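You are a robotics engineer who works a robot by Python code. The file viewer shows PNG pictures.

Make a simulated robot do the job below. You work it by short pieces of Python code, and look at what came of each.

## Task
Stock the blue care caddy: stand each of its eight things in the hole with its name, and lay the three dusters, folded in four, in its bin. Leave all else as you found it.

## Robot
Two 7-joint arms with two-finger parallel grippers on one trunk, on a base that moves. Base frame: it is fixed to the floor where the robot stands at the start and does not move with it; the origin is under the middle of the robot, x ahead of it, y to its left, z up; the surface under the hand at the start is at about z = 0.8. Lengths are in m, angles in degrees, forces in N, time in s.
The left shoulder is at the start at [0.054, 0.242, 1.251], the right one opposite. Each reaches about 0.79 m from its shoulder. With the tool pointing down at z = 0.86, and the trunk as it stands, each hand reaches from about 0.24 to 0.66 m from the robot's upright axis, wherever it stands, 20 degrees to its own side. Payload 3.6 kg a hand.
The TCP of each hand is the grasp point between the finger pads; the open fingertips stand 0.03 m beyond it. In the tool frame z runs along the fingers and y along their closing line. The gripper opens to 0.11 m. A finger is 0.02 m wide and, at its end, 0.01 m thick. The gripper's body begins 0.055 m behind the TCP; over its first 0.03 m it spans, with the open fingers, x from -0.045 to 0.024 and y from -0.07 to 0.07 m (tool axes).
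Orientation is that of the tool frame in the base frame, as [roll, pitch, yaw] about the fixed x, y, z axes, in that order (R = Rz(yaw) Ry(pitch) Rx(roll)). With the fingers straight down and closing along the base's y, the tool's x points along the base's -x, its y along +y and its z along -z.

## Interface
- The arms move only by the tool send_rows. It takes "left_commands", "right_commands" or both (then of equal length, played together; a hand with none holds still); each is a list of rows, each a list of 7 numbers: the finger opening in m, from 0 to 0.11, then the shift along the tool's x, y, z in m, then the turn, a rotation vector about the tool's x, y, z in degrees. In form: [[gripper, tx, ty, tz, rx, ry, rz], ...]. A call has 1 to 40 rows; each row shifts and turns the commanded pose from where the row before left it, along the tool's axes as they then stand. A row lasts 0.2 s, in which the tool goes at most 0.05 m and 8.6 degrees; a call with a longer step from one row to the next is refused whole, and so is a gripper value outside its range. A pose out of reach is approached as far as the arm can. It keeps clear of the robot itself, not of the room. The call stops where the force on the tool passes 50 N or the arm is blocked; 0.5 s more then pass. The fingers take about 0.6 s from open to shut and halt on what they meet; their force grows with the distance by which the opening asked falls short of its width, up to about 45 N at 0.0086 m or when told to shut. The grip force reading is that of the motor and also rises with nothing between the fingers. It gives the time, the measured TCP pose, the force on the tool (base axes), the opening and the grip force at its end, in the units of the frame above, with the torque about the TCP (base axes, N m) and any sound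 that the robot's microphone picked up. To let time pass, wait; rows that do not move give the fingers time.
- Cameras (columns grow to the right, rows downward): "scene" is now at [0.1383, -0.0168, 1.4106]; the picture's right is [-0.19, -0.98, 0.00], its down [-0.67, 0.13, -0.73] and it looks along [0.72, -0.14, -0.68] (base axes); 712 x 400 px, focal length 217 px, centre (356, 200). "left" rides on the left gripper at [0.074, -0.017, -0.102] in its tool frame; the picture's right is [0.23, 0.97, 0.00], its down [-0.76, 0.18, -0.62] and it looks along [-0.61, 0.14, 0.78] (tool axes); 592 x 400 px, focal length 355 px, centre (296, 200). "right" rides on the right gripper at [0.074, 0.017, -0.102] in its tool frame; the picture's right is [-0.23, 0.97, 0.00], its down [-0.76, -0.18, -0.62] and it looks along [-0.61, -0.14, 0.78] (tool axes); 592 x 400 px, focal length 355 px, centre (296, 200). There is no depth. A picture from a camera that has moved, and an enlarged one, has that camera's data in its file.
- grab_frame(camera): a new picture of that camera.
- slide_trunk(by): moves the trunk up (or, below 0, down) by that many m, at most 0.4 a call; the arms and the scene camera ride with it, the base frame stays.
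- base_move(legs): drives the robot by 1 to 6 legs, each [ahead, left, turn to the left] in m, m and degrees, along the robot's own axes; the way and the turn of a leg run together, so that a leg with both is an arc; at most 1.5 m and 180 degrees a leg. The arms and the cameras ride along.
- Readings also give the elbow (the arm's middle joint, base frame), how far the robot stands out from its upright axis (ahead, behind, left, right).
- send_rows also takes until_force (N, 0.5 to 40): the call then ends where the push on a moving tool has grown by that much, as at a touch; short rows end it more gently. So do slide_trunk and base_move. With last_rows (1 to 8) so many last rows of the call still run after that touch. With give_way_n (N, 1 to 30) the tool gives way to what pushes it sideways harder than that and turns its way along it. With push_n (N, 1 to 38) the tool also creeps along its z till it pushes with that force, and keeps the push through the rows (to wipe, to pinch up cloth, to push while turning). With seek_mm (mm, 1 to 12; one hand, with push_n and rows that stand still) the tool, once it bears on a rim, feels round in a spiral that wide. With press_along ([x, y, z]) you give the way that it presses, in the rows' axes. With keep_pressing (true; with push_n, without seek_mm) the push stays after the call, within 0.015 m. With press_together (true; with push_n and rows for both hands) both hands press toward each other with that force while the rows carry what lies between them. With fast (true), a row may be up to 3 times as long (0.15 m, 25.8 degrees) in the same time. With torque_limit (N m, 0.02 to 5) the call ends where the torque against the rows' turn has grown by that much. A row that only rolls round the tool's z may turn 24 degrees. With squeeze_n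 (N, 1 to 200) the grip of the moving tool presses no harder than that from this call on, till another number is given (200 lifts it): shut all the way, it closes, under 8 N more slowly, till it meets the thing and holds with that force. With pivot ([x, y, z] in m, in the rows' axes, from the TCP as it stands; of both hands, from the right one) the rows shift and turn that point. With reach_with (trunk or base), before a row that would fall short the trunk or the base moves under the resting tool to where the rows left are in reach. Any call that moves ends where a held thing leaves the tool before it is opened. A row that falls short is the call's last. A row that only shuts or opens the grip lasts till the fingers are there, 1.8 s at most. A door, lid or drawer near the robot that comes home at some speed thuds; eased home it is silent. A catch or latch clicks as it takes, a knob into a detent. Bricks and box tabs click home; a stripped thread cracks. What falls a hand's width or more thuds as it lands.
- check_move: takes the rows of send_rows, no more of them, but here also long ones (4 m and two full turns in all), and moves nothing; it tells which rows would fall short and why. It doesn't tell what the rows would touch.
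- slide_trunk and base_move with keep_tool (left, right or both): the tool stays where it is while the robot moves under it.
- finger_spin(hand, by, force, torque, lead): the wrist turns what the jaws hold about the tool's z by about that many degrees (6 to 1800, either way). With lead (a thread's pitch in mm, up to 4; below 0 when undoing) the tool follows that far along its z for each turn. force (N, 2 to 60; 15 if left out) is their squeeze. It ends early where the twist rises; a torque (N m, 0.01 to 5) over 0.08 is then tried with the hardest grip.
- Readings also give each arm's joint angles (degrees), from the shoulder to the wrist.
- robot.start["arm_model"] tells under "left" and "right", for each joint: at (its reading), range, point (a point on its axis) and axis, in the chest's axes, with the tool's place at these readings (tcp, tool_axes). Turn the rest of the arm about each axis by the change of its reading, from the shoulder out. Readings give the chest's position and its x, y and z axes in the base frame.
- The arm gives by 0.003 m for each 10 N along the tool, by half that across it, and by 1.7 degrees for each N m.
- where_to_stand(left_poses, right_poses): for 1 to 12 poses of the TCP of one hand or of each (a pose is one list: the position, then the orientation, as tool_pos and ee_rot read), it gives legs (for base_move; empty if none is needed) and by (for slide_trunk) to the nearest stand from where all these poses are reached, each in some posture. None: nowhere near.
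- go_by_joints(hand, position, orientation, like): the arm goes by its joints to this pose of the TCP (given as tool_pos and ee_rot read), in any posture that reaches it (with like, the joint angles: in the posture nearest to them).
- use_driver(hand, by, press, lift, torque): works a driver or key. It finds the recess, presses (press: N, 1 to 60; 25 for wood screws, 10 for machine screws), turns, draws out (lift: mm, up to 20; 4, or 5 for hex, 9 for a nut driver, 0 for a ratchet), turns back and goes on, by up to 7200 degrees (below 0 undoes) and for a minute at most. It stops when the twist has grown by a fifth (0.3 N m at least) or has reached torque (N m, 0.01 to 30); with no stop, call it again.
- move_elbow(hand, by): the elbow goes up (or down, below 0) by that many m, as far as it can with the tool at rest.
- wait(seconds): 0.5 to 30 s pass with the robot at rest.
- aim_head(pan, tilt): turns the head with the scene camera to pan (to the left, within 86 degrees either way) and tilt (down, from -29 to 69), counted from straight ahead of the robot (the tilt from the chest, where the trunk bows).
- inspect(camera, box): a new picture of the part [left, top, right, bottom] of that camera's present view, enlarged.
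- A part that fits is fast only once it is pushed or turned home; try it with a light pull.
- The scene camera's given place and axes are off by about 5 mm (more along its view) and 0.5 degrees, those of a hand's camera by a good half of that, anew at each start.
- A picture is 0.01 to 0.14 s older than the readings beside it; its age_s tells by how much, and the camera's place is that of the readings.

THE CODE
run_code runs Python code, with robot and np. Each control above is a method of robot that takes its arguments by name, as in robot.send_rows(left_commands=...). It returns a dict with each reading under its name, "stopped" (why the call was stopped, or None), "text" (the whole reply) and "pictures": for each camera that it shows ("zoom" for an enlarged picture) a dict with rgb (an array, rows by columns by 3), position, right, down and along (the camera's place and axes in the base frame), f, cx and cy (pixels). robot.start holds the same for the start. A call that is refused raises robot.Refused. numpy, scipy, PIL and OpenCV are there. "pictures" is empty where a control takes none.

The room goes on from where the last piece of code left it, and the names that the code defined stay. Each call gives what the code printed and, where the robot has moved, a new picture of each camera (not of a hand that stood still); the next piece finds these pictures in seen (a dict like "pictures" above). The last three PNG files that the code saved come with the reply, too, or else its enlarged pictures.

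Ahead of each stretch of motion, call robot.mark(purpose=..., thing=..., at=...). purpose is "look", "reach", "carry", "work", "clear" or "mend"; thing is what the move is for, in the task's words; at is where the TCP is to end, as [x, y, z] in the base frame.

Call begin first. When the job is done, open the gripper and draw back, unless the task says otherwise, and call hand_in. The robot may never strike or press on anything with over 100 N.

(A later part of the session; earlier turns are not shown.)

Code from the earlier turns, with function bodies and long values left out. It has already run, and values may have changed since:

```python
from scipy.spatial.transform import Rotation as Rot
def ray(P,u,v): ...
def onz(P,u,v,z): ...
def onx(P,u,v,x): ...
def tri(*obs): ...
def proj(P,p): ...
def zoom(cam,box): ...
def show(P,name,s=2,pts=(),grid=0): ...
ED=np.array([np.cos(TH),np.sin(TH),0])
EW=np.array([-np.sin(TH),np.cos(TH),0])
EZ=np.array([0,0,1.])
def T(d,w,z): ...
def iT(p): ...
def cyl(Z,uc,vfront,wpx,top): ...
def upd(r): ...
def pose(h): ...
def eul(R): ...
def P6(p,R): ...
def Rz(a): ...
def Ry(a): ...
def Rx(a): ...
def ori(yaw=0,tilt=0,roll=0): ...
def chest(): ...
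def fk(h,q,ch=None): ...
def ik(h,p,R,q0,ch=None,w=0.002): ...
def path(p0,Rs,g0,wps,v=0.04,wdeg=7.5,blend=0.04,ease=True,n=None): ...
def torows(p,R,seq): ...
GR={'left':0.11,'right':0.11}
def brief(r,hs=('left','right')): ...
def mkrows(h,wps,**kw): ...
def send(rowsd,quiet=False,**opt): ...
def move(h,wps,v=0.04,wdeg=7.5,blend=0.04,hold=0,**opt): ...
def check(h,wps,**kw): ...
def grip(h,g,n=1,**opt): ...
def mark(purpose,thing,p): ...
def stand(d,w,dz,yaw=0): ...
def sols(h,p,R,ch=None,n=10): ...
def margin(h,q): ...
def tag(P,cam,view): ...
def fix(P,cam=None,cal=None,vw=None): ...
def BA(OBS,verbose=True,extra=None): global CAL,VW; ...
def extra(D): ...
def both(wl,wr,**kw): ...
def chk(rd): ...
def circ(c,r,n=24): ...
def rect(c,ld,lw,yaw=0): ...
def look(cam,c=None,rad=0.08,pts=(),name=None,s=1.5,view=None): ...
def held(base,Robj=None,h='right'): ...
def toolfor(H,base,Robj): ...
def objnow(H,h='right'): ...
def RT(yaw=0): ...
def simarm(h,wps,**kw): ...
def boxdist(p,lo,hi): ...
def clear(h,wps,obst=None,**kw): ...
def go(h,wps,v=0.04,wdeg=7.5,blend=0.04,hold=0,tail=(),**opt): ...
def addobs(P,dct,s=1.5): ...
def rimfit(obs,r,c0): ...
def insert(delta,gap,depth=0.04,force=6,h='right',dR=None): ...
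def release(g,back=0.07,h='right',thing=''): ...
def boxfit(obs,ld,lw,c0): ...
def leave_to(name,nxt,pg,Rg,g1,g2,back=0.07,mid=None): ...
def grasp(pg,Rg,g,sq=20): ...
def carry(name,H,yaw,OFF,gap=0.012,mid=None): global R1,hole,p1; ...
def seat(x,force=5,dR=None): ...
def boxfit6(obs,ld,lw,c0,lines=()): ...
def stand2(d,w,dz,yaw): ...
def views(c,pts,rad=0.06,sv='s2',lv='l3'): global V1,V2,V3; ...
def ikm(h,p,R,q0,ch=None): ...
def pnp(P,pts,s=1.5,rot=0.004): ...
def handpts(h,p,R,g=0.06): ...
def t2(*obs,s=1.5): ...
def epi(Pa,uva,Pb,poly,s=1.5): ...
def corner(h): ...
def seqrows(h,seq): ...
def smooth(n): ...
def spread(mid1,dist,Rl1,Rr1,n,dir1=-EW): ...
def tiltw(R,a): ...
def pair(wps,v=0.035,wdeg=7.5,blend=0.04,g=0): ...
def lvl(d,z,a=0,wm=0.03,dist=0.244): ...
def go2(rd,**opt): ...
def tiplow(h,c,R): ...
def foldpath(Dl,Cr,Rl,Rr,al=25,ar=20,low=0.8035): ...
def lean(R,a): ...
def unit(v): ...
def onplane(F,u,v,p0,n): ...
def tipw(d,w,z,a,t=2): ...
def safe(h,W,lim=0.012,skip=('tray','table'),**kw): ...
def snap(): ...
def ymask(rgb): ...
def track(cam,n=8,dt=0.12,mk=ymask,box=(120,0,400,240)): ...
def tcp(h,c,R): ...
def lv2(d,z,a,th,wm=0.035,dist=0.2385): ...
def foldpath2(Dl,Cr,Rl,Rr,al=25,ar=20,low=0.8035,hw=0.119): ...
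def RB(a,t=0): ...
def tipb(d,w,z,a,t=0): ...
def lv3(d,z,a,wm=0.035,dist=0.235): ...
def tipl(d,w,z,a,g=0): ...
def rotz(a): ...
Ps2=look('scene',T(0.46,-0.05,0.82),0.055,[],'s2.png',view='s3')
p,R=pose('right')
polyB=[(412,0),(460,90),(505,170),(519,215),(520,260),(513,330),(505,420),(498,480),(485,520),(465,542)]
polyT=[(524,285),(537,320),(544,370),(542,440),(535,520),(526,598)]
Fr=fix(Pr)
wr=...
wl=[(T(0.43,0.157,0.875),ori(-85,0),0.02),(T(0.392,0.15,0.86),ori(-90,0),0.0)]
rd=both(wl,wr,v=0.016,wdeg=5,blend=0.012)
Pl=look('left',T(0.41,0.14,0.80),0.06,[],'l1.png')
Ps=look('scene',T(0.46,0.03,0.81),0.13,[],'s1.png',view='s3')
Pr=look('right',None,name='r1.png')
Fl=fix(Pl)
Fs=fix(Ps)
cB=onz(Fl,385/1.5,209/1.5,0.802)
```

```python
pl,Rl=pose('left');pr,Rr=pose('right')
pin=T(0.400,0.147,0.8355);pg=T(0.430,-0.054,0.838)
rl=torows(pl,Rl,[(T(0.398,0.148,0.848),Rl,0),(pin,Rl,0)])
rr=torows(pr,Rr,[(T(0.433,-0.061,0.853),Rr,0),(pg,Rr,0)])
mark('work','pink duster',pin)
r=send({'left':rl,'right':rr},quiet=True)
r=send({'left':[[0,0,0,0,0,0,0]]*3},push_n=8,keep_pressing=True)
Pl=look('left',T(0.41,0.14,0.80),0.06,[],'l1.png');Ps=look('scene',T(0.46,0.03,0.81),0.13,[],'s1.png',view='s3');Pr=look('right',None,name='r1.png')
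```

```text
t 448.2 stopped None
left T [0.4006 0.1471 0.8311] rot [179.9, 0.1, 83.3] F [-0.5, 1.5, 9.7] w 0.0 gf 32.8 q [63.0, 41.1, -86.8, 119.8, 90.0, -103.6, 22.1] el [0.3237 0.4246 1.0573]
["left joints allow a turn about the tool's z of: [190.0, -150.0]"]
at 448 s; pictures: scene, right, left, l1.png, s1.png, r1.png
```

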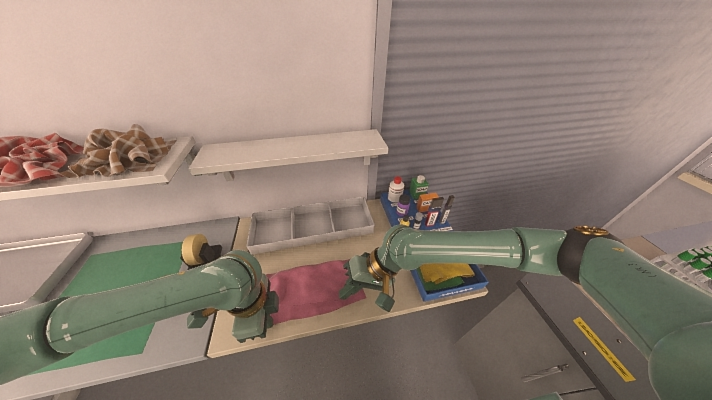

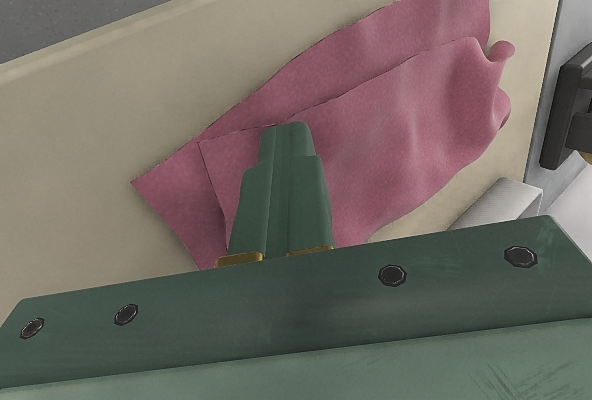

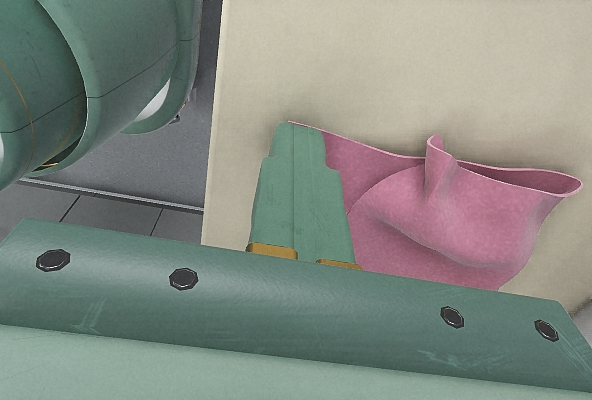

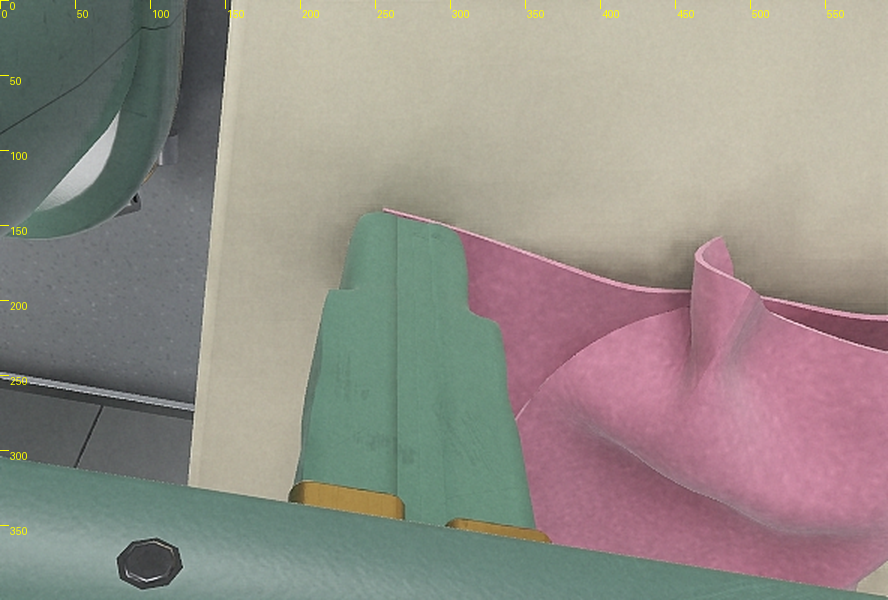

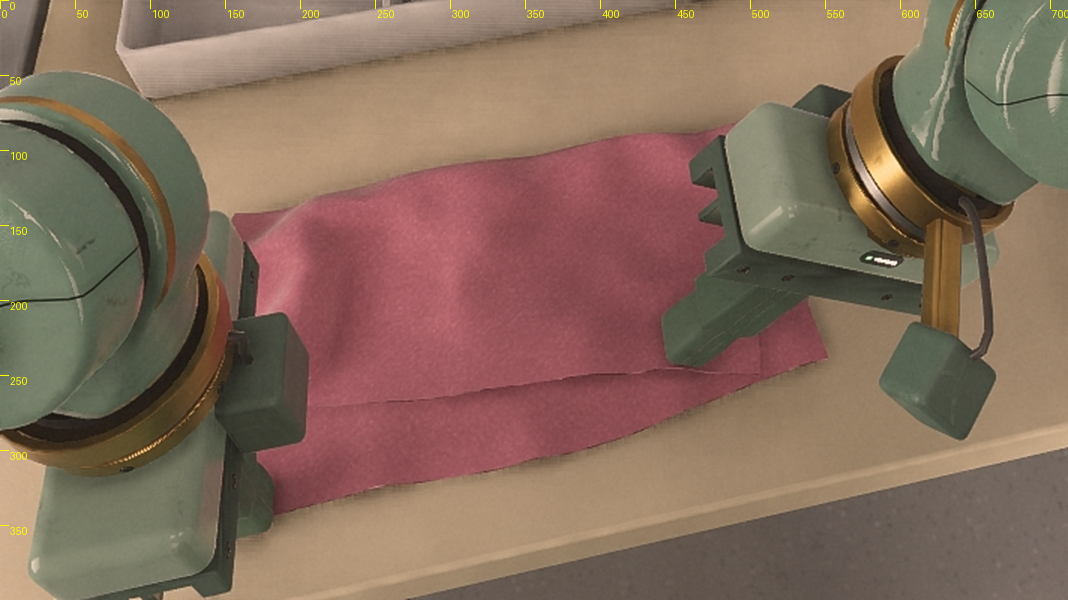

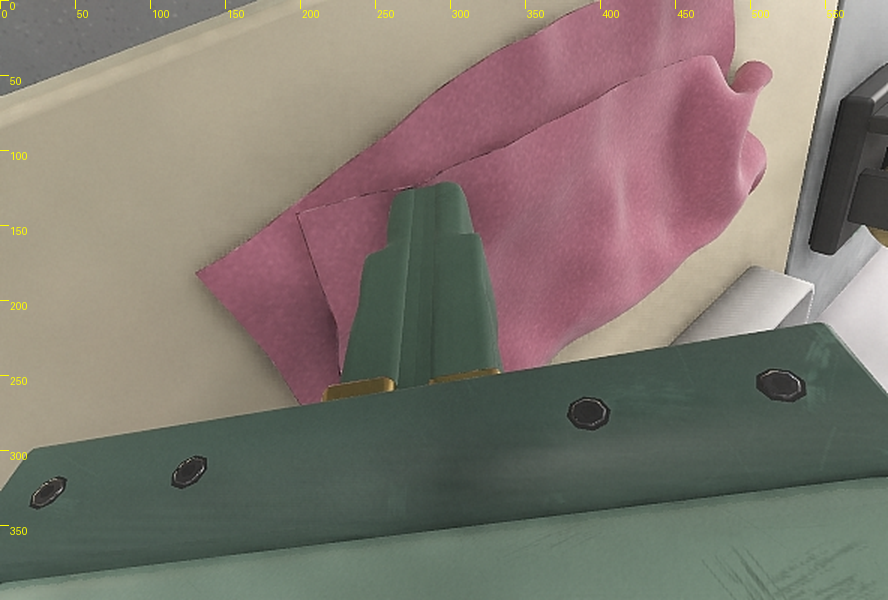

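```python
pr,Rr=pose('right')
mark('work','pink duster',T(0.430,-0.088,0.832))
r=send({'right':torows(pr,Rr,[(pr-0.003*EZ-0.004*EW,Rr,0),(pr-0.006*EZ-0.005*EW,Rr,0),(pr-0.009*EZ-0.005*EW,Rr,0),(pr-0.012*EZ-0.005*EW,Rr,0)])},until_force=1.5)
pr,Rr=pose('right')
dn=(Rr.T@(-EZ)).tolist()
r=send({'right':torows(pr,Rr,[(pr-0.005*i*EW,Rr,0) for i in range(1,5)])},push_n=2,press_along=dn)
print(r['left_wrist_force'] if 'left_wrist_force' in r else '')
Pl=look('left',T(0.44,0.14,0.80),0.07,[],'l1.png');Ps=look('scene',T(0.46,0.03,0.81),0.13,[],'s1.png',view='s3');Pr=look('right',None,name='r1.png')
```

```text
t 449.8 stopped stopped in row 4 (right hand): the force on the tool changed by as much as was asked; the commanded pose now lies on the row's line, as far along as the tool got
right T [ 0.4294 -0.0591  0.8274] rot [142.0, 0.3, 173.1] F [0.0, -0.1, 1.9] w 0.0 gf 34.9 q [60.4, 42.1, -87.2, 109.7, 87.0, -51.0, 74.4] el [ 0.3109 -0.4306  1.049 ]
["right joints allow a turn about the tool's z of: [90.0, -240.0]", "stopped in row 4 (right hand): the force on the tool changed by as much as was asked; the commanded pose now lies on the row's line, as far along as the tool got"]
t 451.0 stopped None
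right T [ 0.4288 -0.079   0.8276] rot [142.0, 0.4, 173.1] F [0.6, 1.0, 1.0] w 0.0 gf 35.1 q [60.1, 45.4, -86.8, 110.4, 89.3, -50.4, 70.7] el [ 0.3003 -0.4436  1.055 ]
["right joints allow a turn about the tool's z of: [100.0, -240.0]"]
[0.3, 1.3, 8.7]
at 451 s; pictures: scene, right, l1.png, s1.png, r1.png
```

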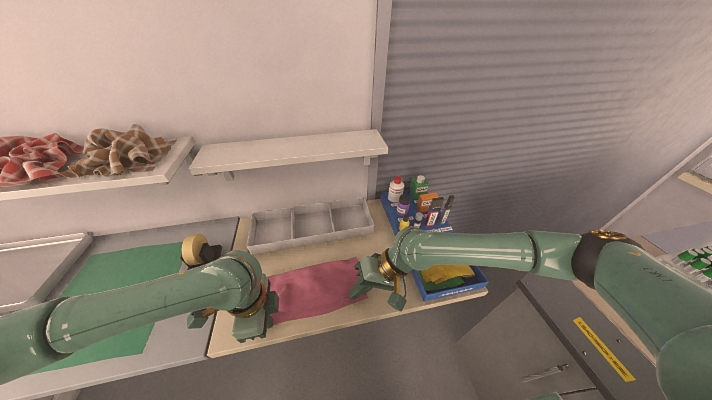

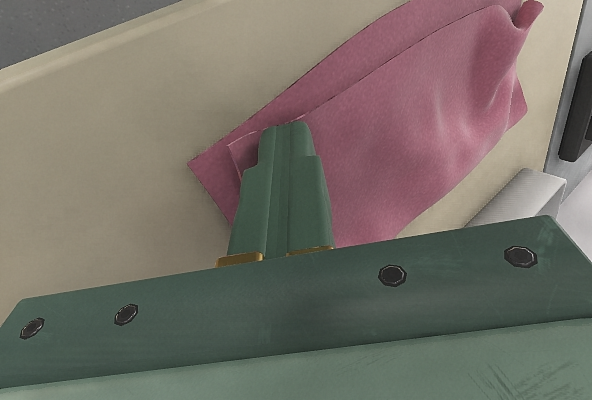

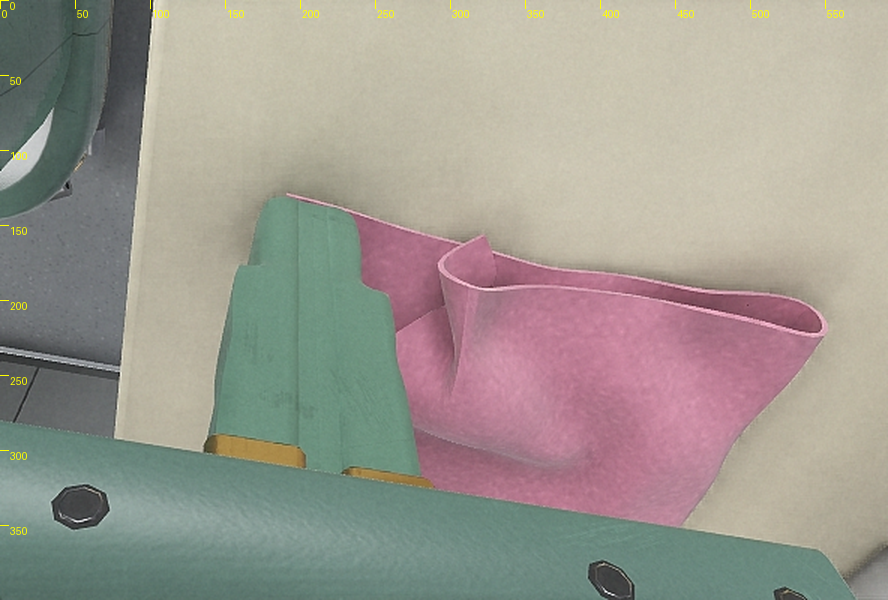

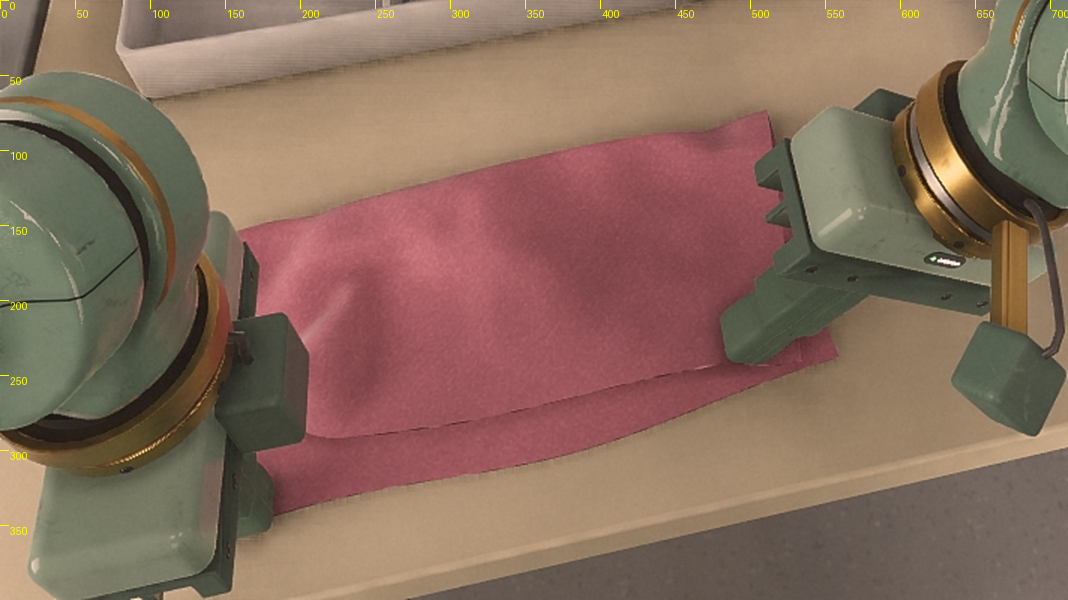

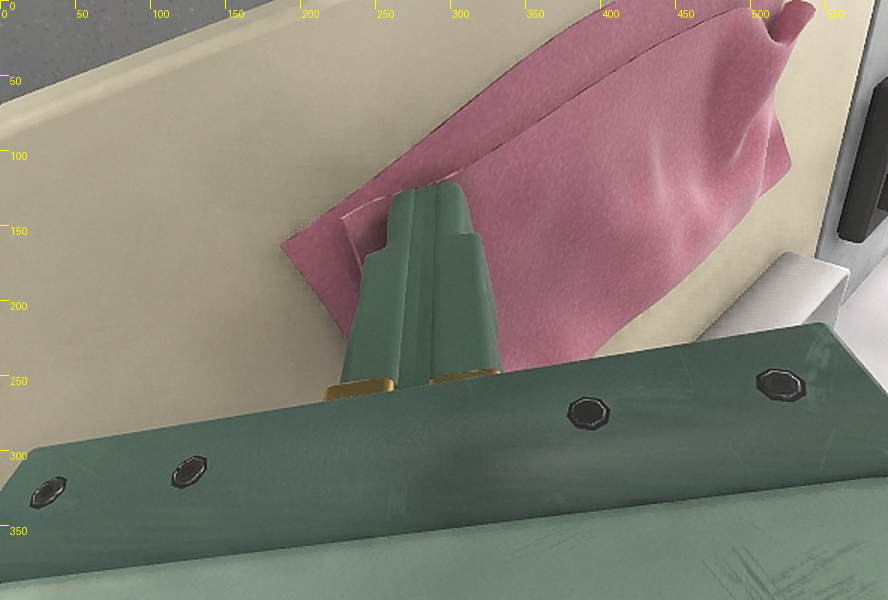

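```python
pr,Rr=pose('right')
r=send({'right':torows(pr,Rr,[(pr-(0.0047*EW+0.0013*ED)*i,Rr,0) for i in range(1,4)])},push_n=2,press_along=dn)
Pl=look('left',T(0.44,0.14,0.80),0.07,[],'l1.png');Ps=look('scene',T(0.46,0.03,0.81),0.13,[],'s1.png',view='s3');Pr=look('right',None,name='r1.png')
```

```text
t 452.1 stopped None
right T [ 0.4251 -0.0929  0.8277] rot [141.9, 0.3, 173.0] F [0.5, 0.9, 1.6] w 0.0 gf 35.0 q [59.6, 47.9, -86.6, 111.6, 90.4, -49.9, 68.6] el [ 0.2926 -0.4537  1.0588]
["right joints allow a turn about the tool's z of: [100.0, -240.0]"]
at 452 s; pictures: scene, right, l1.png, s1.png, r1.png
```

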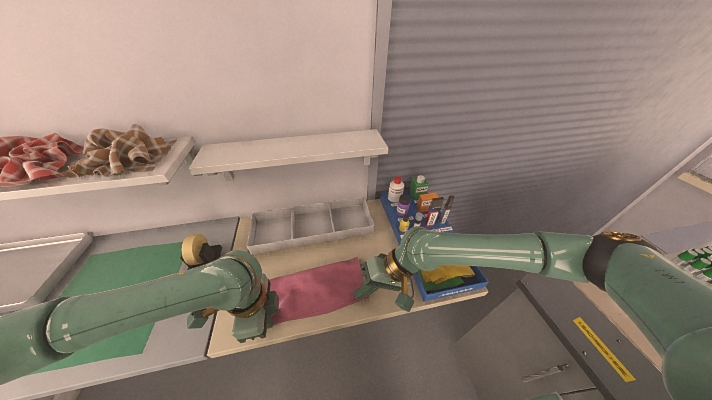

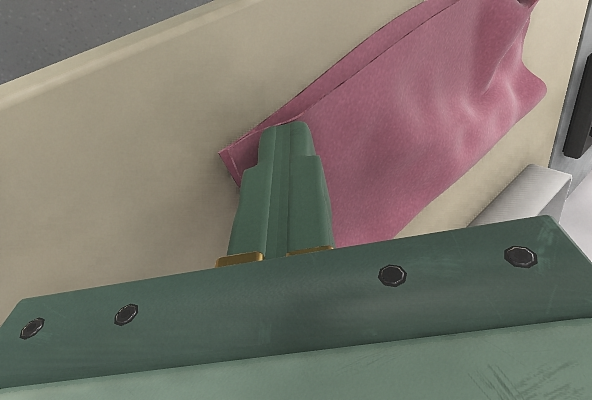

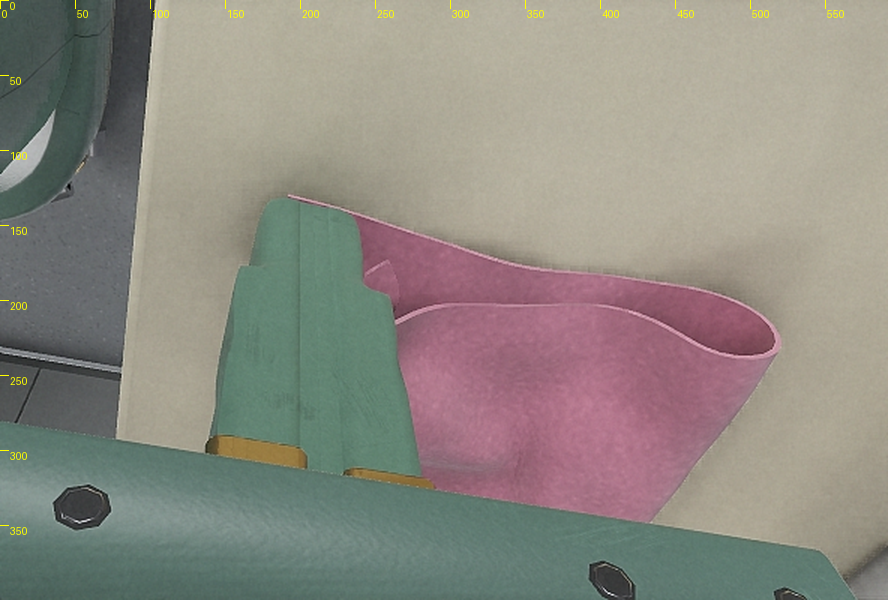

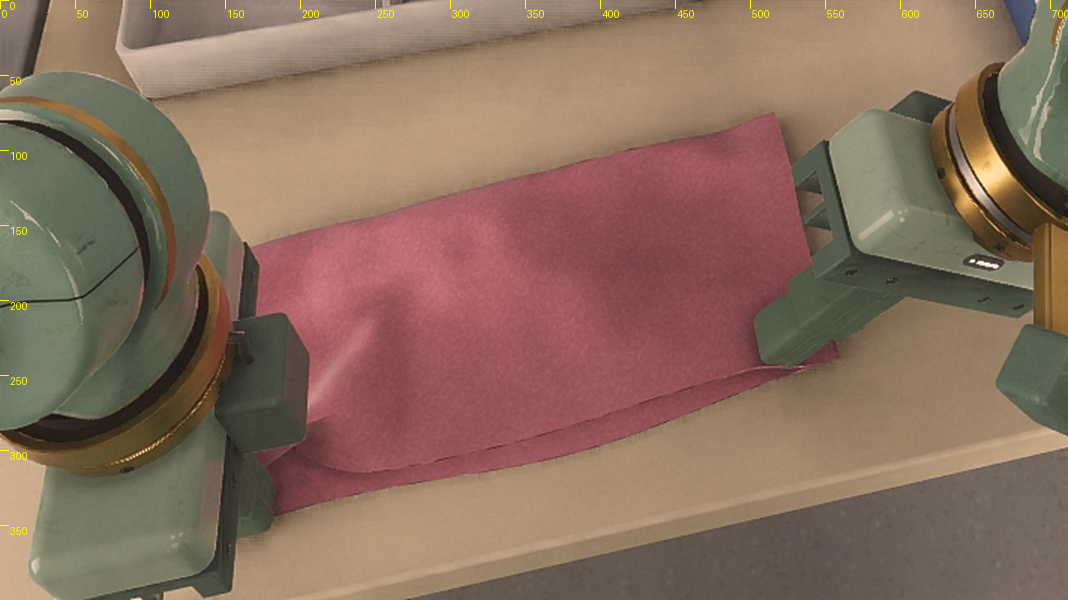

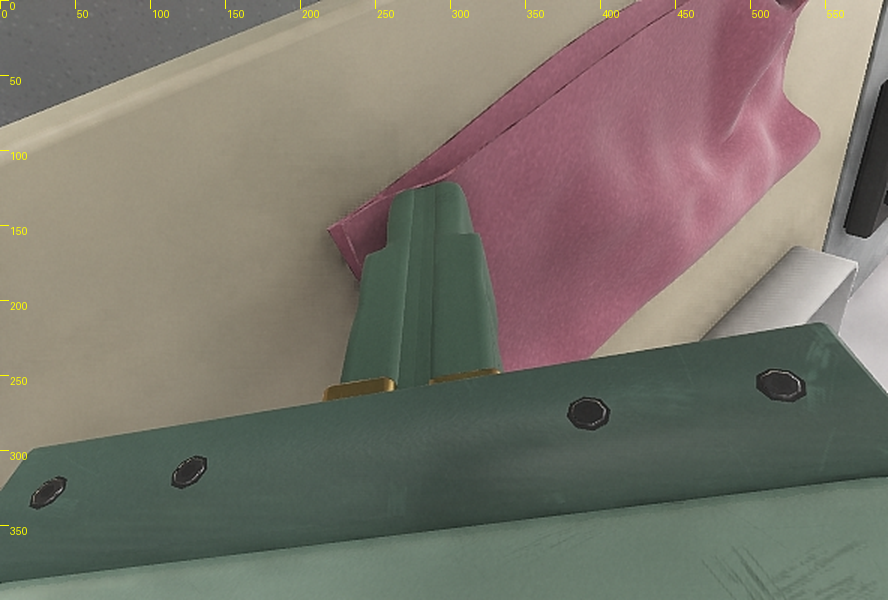

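```python
Fs=fix(Ps)
sR=onz(Fs,773/1.5,113/1.5,0.812);nR=onz(Fs,840/1.5,358/1.5,0.802);s2=onz(Fs,300/1.5,233/1.5,0.81);n2=onz(Fs,300/1.5,509/1.5,0.802)
print(iT(sR),iT(nR),iT(s2),iT(n2))
ax=unit(((s2+n2)-(sR+nR))*[1,1,0]);yw=np.degrees(np.arctan2(-ax@ED,ax@EW));print(yw)
mid=(sR+nR)/2;pc=mid+0.031*ax;print(iT(pc))
pl,Rl=pose('left');pr,Rr=pose('right')
Rg=Rz(yw)@RB(0);print(Rg[:,1]@ax)
wr=[(pr+0.02*EZ,Rr,0.0),(np.r_[pc[:2],0.885]-0.01*ED-0.008*EW,Rz(yw)@RB(12),0.03),(np.r_[pc[:2],0.866],Rg,0.036)]
wl=[(pl+0.03*EZ-0.006*ED,Rl,0),(T(0.43,0.17,0.93),ori(-80,12),0.02),(T(0.45,0.17,0.965),ori(-72,20),0.03)]
safe('right',wr,skip=('tray','table'));safe('left',wl,skip=('table',))
rd=both(wl,wr,v=0.022,wdeg=7.5,blend=0.012);chk(rd);print(len(rd['left']))
mark('reach','pink duster',wr[-1][0])
r=go2(rd)
p,R=pose('right')
fp=[np.r_[(p+R@np.array([x,y,0]))[:2],0.802] for x in(-0.01,0.01) for y in(-0.028,-0.018,0.018,0.028)]
Pl=look('left',T(0.46,0.04,0.80),0.14,fp,'l1.png');Ps=look('scene',T(0.46,0.03,0.81),0.13,fp,'s1.png',view='s3');Pr=look('right',None,pts=fp,name='r1.png')
```

```text
[ 0.5289 -0.0901  0.812 ] [ 0.4129 -0.0955  0.802 ] [0.5111 0.1311 0.81  ] [0.3974 0.1261 0.802 ]
4.29182901978927
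[ 0.4686 -0.0619  0.807 ]
1.0
right {'shelf': 0.143, 'tshelf': 0.324, 'wall': 0.246, 'tray': 0.126, 'items': 0.16, 'front': 0.108, 'table': 0.01, 'brush': 0.147, 'caddy': 0.052} q [  91.   21. -109.  101.  104.  -84.  103.]
left {'shelf': 0.149, 'tshelf': 0.135, 'wall': 0.251, 'tray': 0.167, 'items': 0.386, 'front': 0.358, 'table': 0.022, 'brush': 0.44, 'caddy': 0.334} q [ 82.  58. -84. 126. 104. -82.  20.]
every row is in reach
8
t 454.9 stopped None
left T [0.4501 0.1697 0.9617] rot [-179.8, 19.9, 101.1] F [0.2, 0.6, -0.6] w 0.031 gf 0.1 q [70.7, 56.3, -71.0, 126.5, 104.4, -90.2, 21.9] el [0.2931 0.4852 1.12  ]
right T [ 0.4697 -0.0612  0.8642] rot [-179.8, -0.2, 177.3] F [0.0, -0.2, 0.2] w 0.0347 gf 0.2 q [84.7, 21.8, -101.2, 100.9, 102.3, -92.1, 104.8] el [ 0.4014 -0.3326  1.1282]
["left joints allow a turn about the tool's z of: [200.0, -150.0]", "right joints allow a turn about the tool's z of: [70.0, -280.0]"]
at 455 s; pictures: scene, right, left, l1.png, s1.png, r1.png
```

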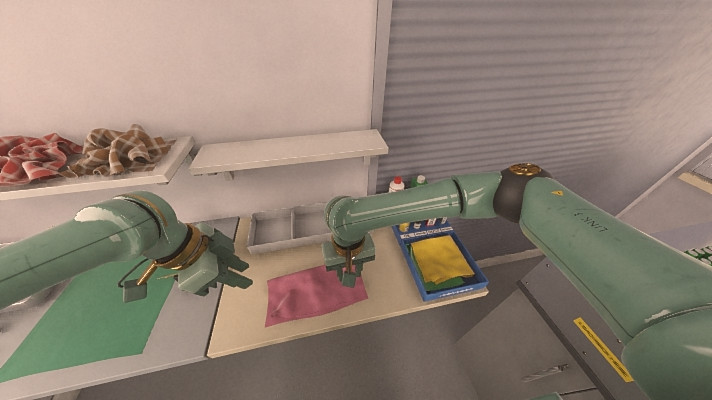

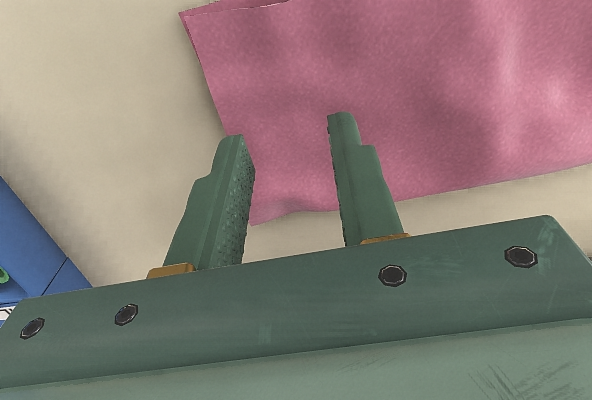

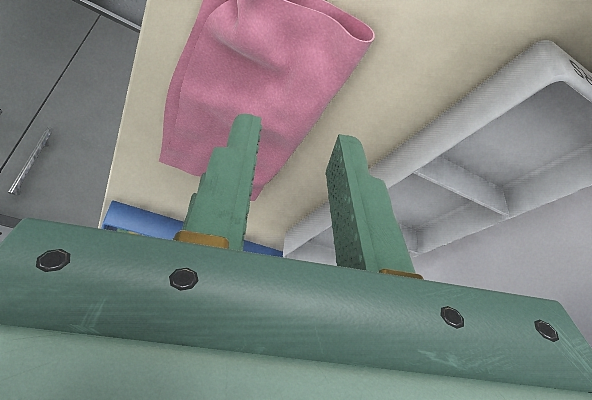

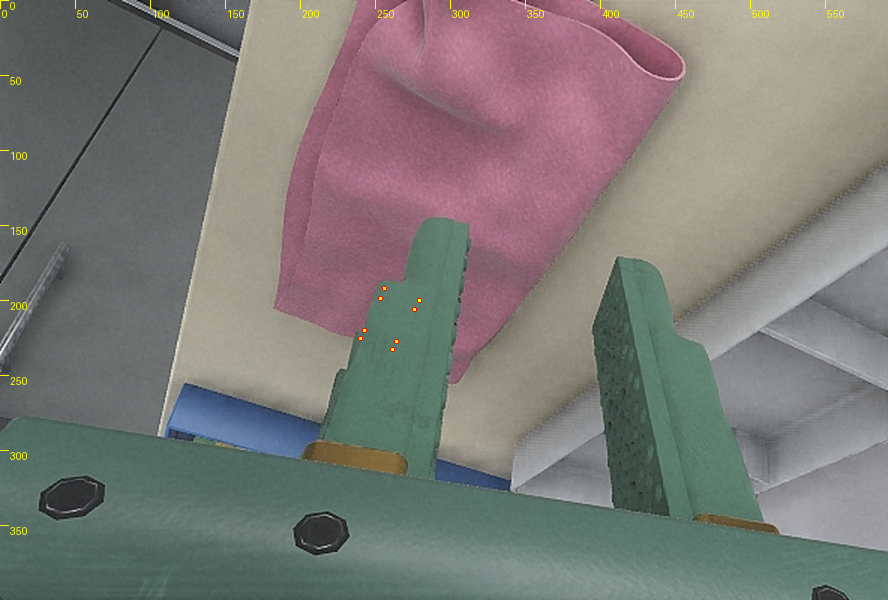

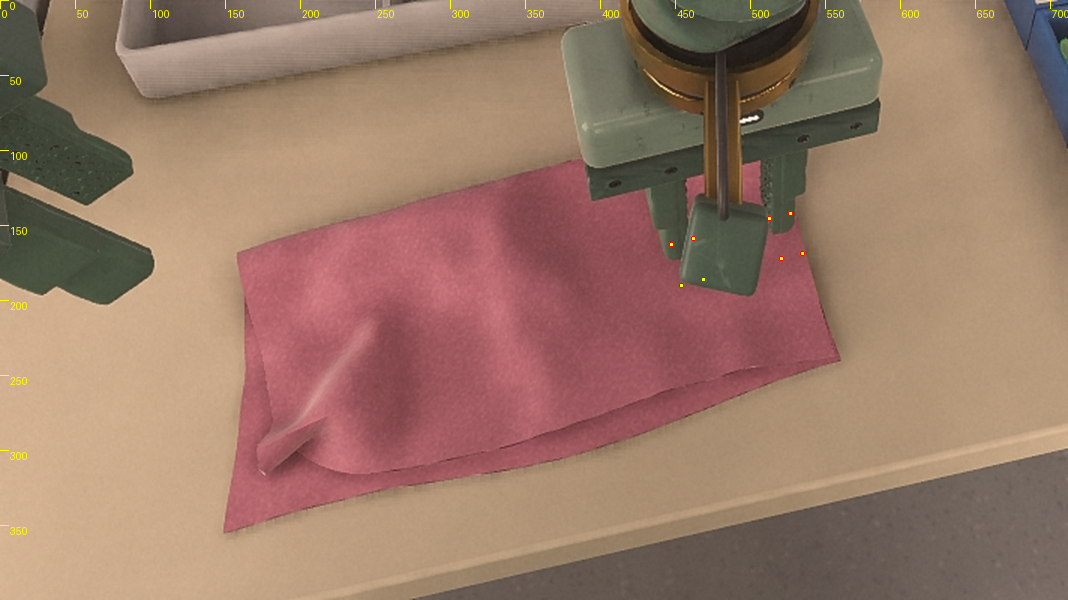

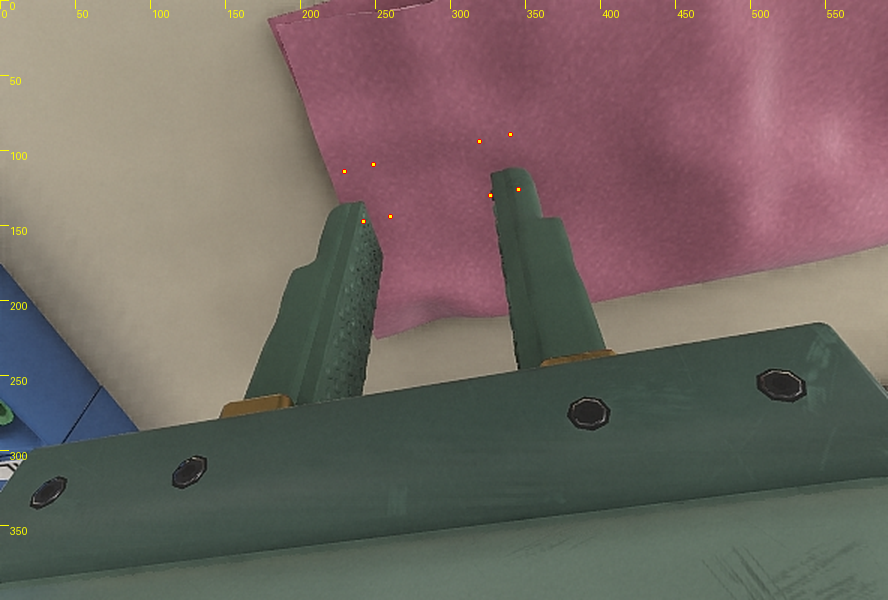

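```python
p,R=pose('right')
pg=np.r_[(p-0.002*ax)[:2],0.8365]
mark('reach','pink duster',pg-0.004*EZ)
r=send({'right':torows(p,R,[((p+pg)/2,Rg,0.032),(pg,Rg,0.032)])},quiet=True)
p,R=pose('right')
r=send({'right':torows(p,R,[(p-0.003*i*EZ,R,0.032) for i in range(1,4)])},until_force=2.5)
Pr0=look('right',None,name='r0.png')
r=grip('right',0,squeeze_n=200);GR['right']=0
Ps=look('scene',T(0.46,0.03,0.81),0.13,[],'s1.png',view='s3');Pr=look('right',None,name='r1.png')
```

```text
t 457.2 stopped stopped in row 3 (right hand): the force on the tool changed by as much as was asked; the commanded pose now lies on the row's line, as far along as the tool got
right T [ 0.4697 -0.0633  0.8302] rot [-179.6, -0.2, 177.4] F [-0.2, -0.1, 2.1] w 0.0314 gf 0.2 q [80.6, 21.1, -102.1, 97.4, 97.6, -89.3, 102.2] el [ 0.3961 -0.3292  1.1061]
["right joints allow a turn about the tool's z of: [70.0, -270.0]", "stopped in row 3 (right hand): the force on the tool changed by as much as was asked; the commanded pose now lies on the row's line, as far along as the tool got"]
t 462.3 stopped None
right T [ 0.4694 -0.0638  0.8303] rot [-179.8, -0.2, 177.4] F [-0.1, 0.0, 1.7] w 0.001 gf 0.0 q [80.6, 21.4, -102.1, 97.7, 97.4, -89.1, 102.2] el [ 0.3962 -0.3302  1.106 ]
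["right joints allow a turn about the tool's z of: [70.0, -270.0]"]
at 462 s; pictures: scene, right, r0.png, s1.png, r1.png
```

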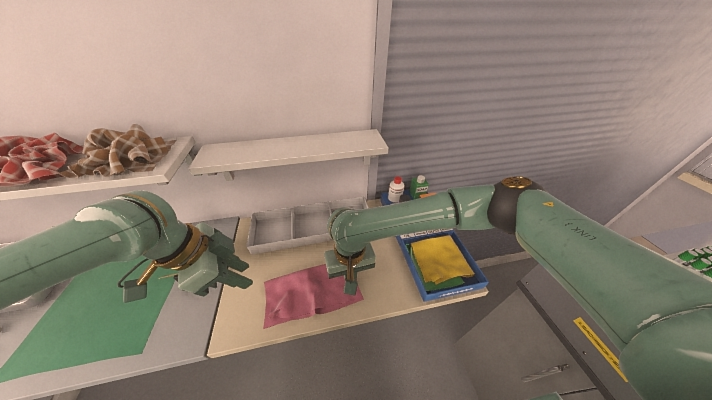

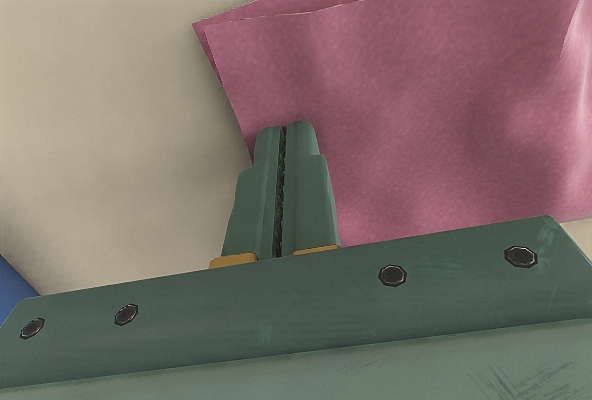

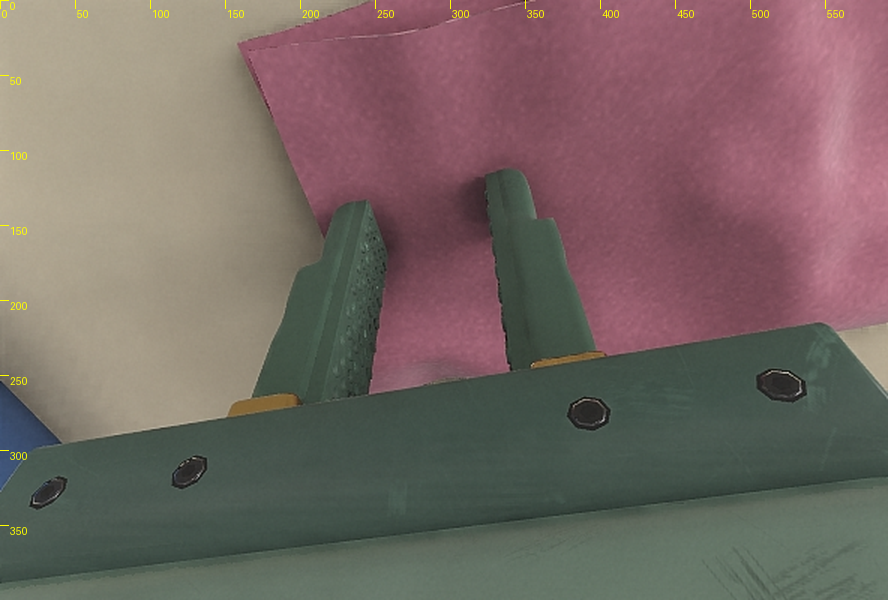

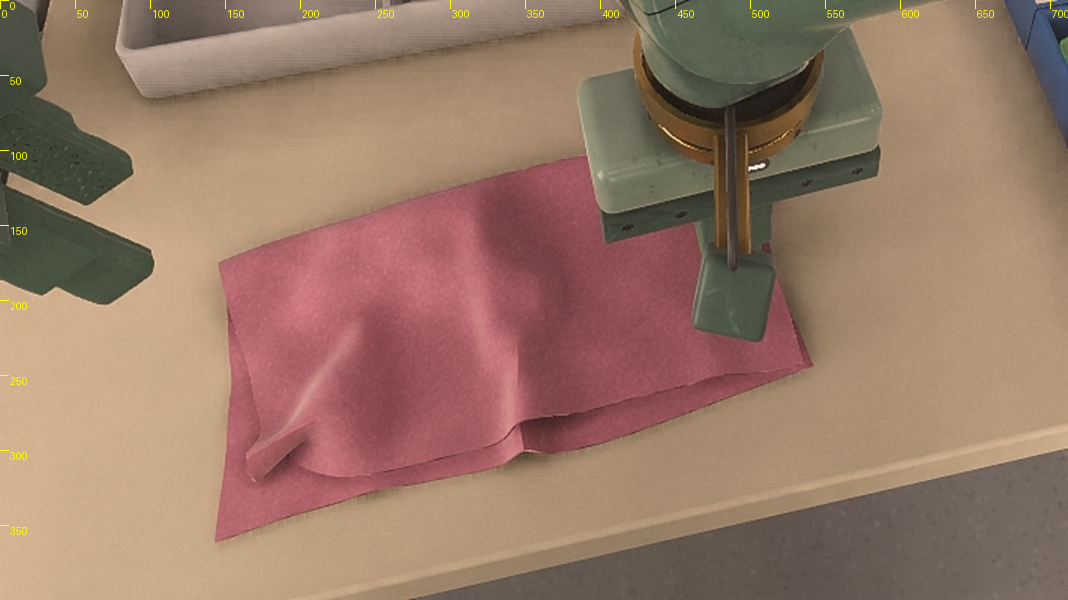

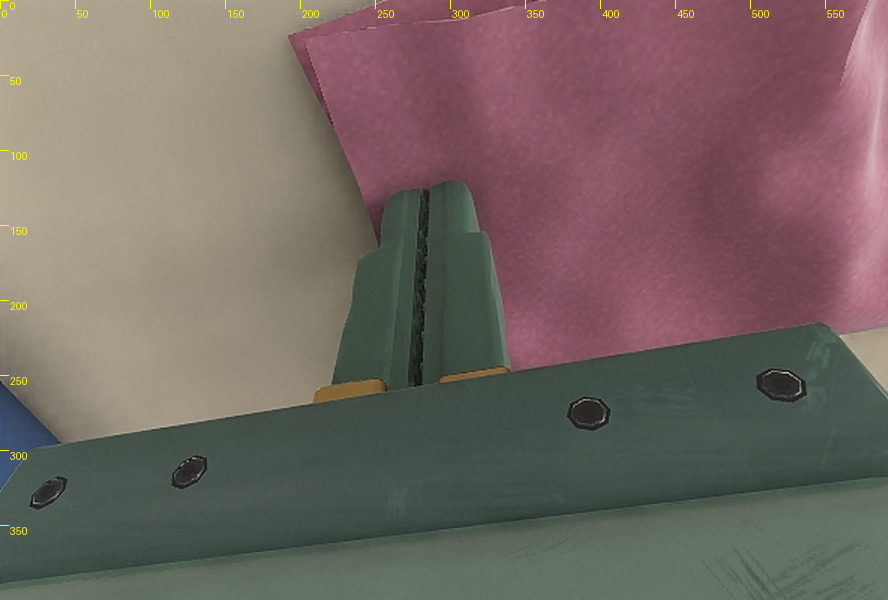

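```python
mark('mend','pink duster',pose('right')[0])
r=send({'right':[[0.040,0,0,0,0,0,0]]},quiet=False)
print(r['right_ft_torque'])
r=send({'right':[[0.040,0,0,0,0,0,0]]*3},push_n=8,keep_pressing=True);GR['right']=0.04
print(r['right_ft_torque'],r['right_wrist_force'])
Ps=look('scene',T(0.46,0.03,0.81),0.13,[],'s1.png',view='s3');Pr=look('right',None,name='r1.png')
```

```text
t 462.9 stopped None
right T [ 0.4689 -0.0636  0.8303] rot [-179.8, -0.2, 177.4] F [0.1, 0.3, 1.6] w 0.0399 gf 0.0 q [80.6, 21.3, -102.1, 97.8, 97.4, -89.1, 102.3] el [ 0.3962 -0.3302  1.106 ]
["right joints allow a turn about the tool's z of: [70.0, -270.0]"]
[-0.03, 0.0, 0.01]
t 463.7 stopped None
right T [ 0.4692 -0.0631  0.8297] rot [-179.6, -0.1, 177.3] F [-1.2, -0.3, 8.7] w 0.0399 gf 0.1 q [80.5, 21.0, -102.2, 97.3, 97.4, -89.3, 102.4] el [ 0.3959 -0.3282  1.106 ]
["right joints allow a turn about the tool's z of: [70.0, -270.0]"]
[-0.28, 0.03, -0.04] [-1.2, -0.3, 8.7]
at 464 s; pictures: scene, right, s1.png, r1.png
```

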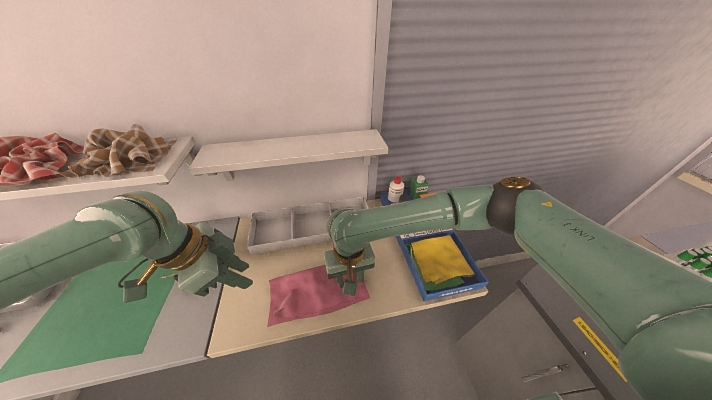

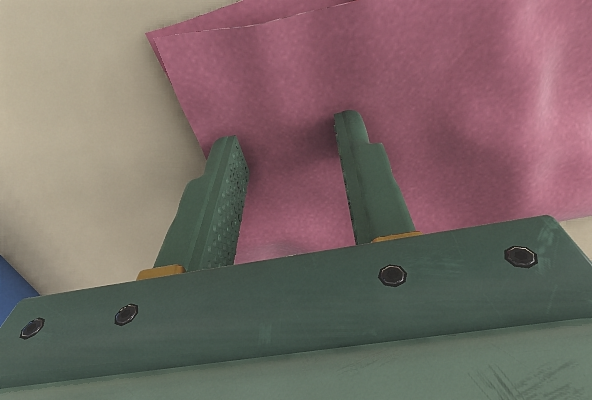

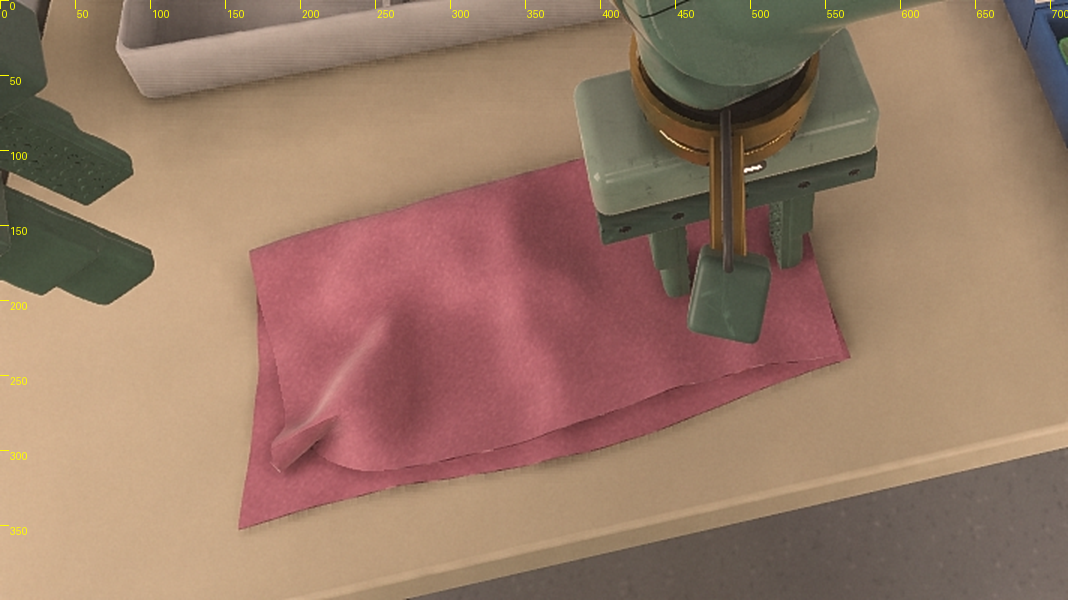

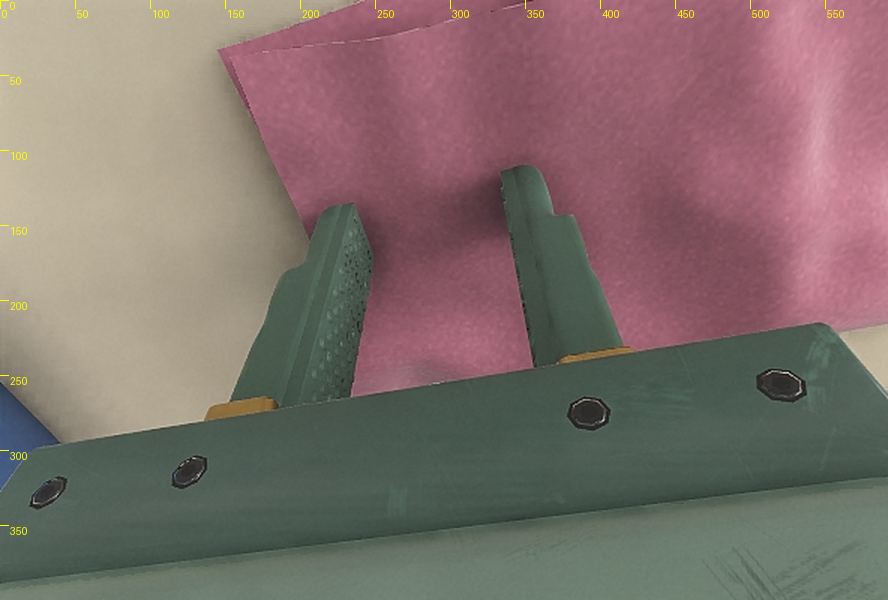

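```python
p,R=pose('right')
R1=lean(R,-1.0);w_=Rot.from_matrix(R.T@R1).as_rotvec(degrees=True);print(w_, R[:,1][2],R1[:,1][2])
r=send({'right':[[0.040,0,0,0,*w_],[0.040,0,0,0,0,0,0],[0.040,0,0,0,0,0,0]]},push_n=8,keep_pressing=True)
print(r['right_ft_torque'],r['right_wrist_force'])
```

```text
[0.99718361 0.07498905 0.00121693] -0.00698124966489689 -0.024383026580332635
t 464.5 stopped None
right T [ 0.4693 -0.063   0.8296] rot [-179.0, -0.2, 177.3] F [-1.3, 1.3, 7.7] w 0.0399 gf 0.0 q [80.8, 20.7, -102.5, 97.1, 97.8, -89.8, 102.8] el [ 0.3978 -0.326   1.107 ]
["right joints allow a turn about the tool's z of: [70.0, -270.0]"]
[-0.08, -0.02, -0.02] [-1.3, 1.3, 7.7]
at 465 s; pictures: scene
```

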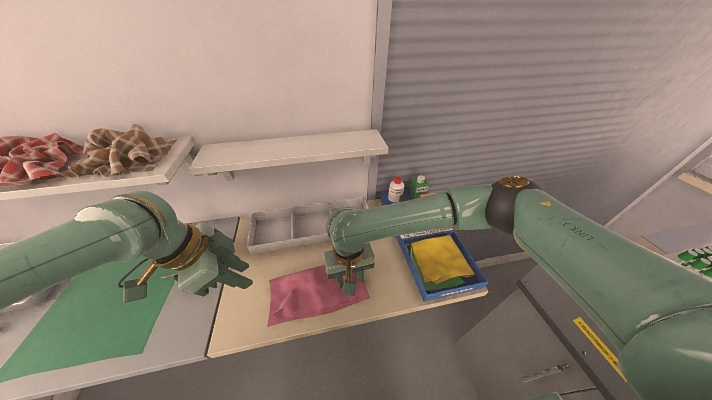

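```python
r=send({'right':[[0.040,0,0,0,0.25,0,0],[0,0,0,0,0,0,0]]},push_n=7,squeeze_n=200);GR['right']=0
print(r['right_ft_torque'],r['right_wrist_force'])
Ps=look('scene',T(0.46,0.03,0.81),0.13,[],'s1.png',view='s3');Pr=look('right',None,name='r1.png')
```

```text
t 469.9 stopped None
right T [ 0.4698 -0.0635  0.8295] rot [-178.3, 0.1, 177.3] F [-0.3, -0.9, 8.1] w 0.0033 gf 10.3 q [81.0, 20.3, -102.8, 97.0, 97.7, -90.3, 103.4] el [ 0.3985 -0.324   1.1081]
["right joints allow a turn about the tool's z of: [70.0, -270.0]"]
[-0.07, 0.01, -0.01] [-0.3, -0.9, 8.1]
at 470 s; pictures: scene, right, s1.png, r1.png
```

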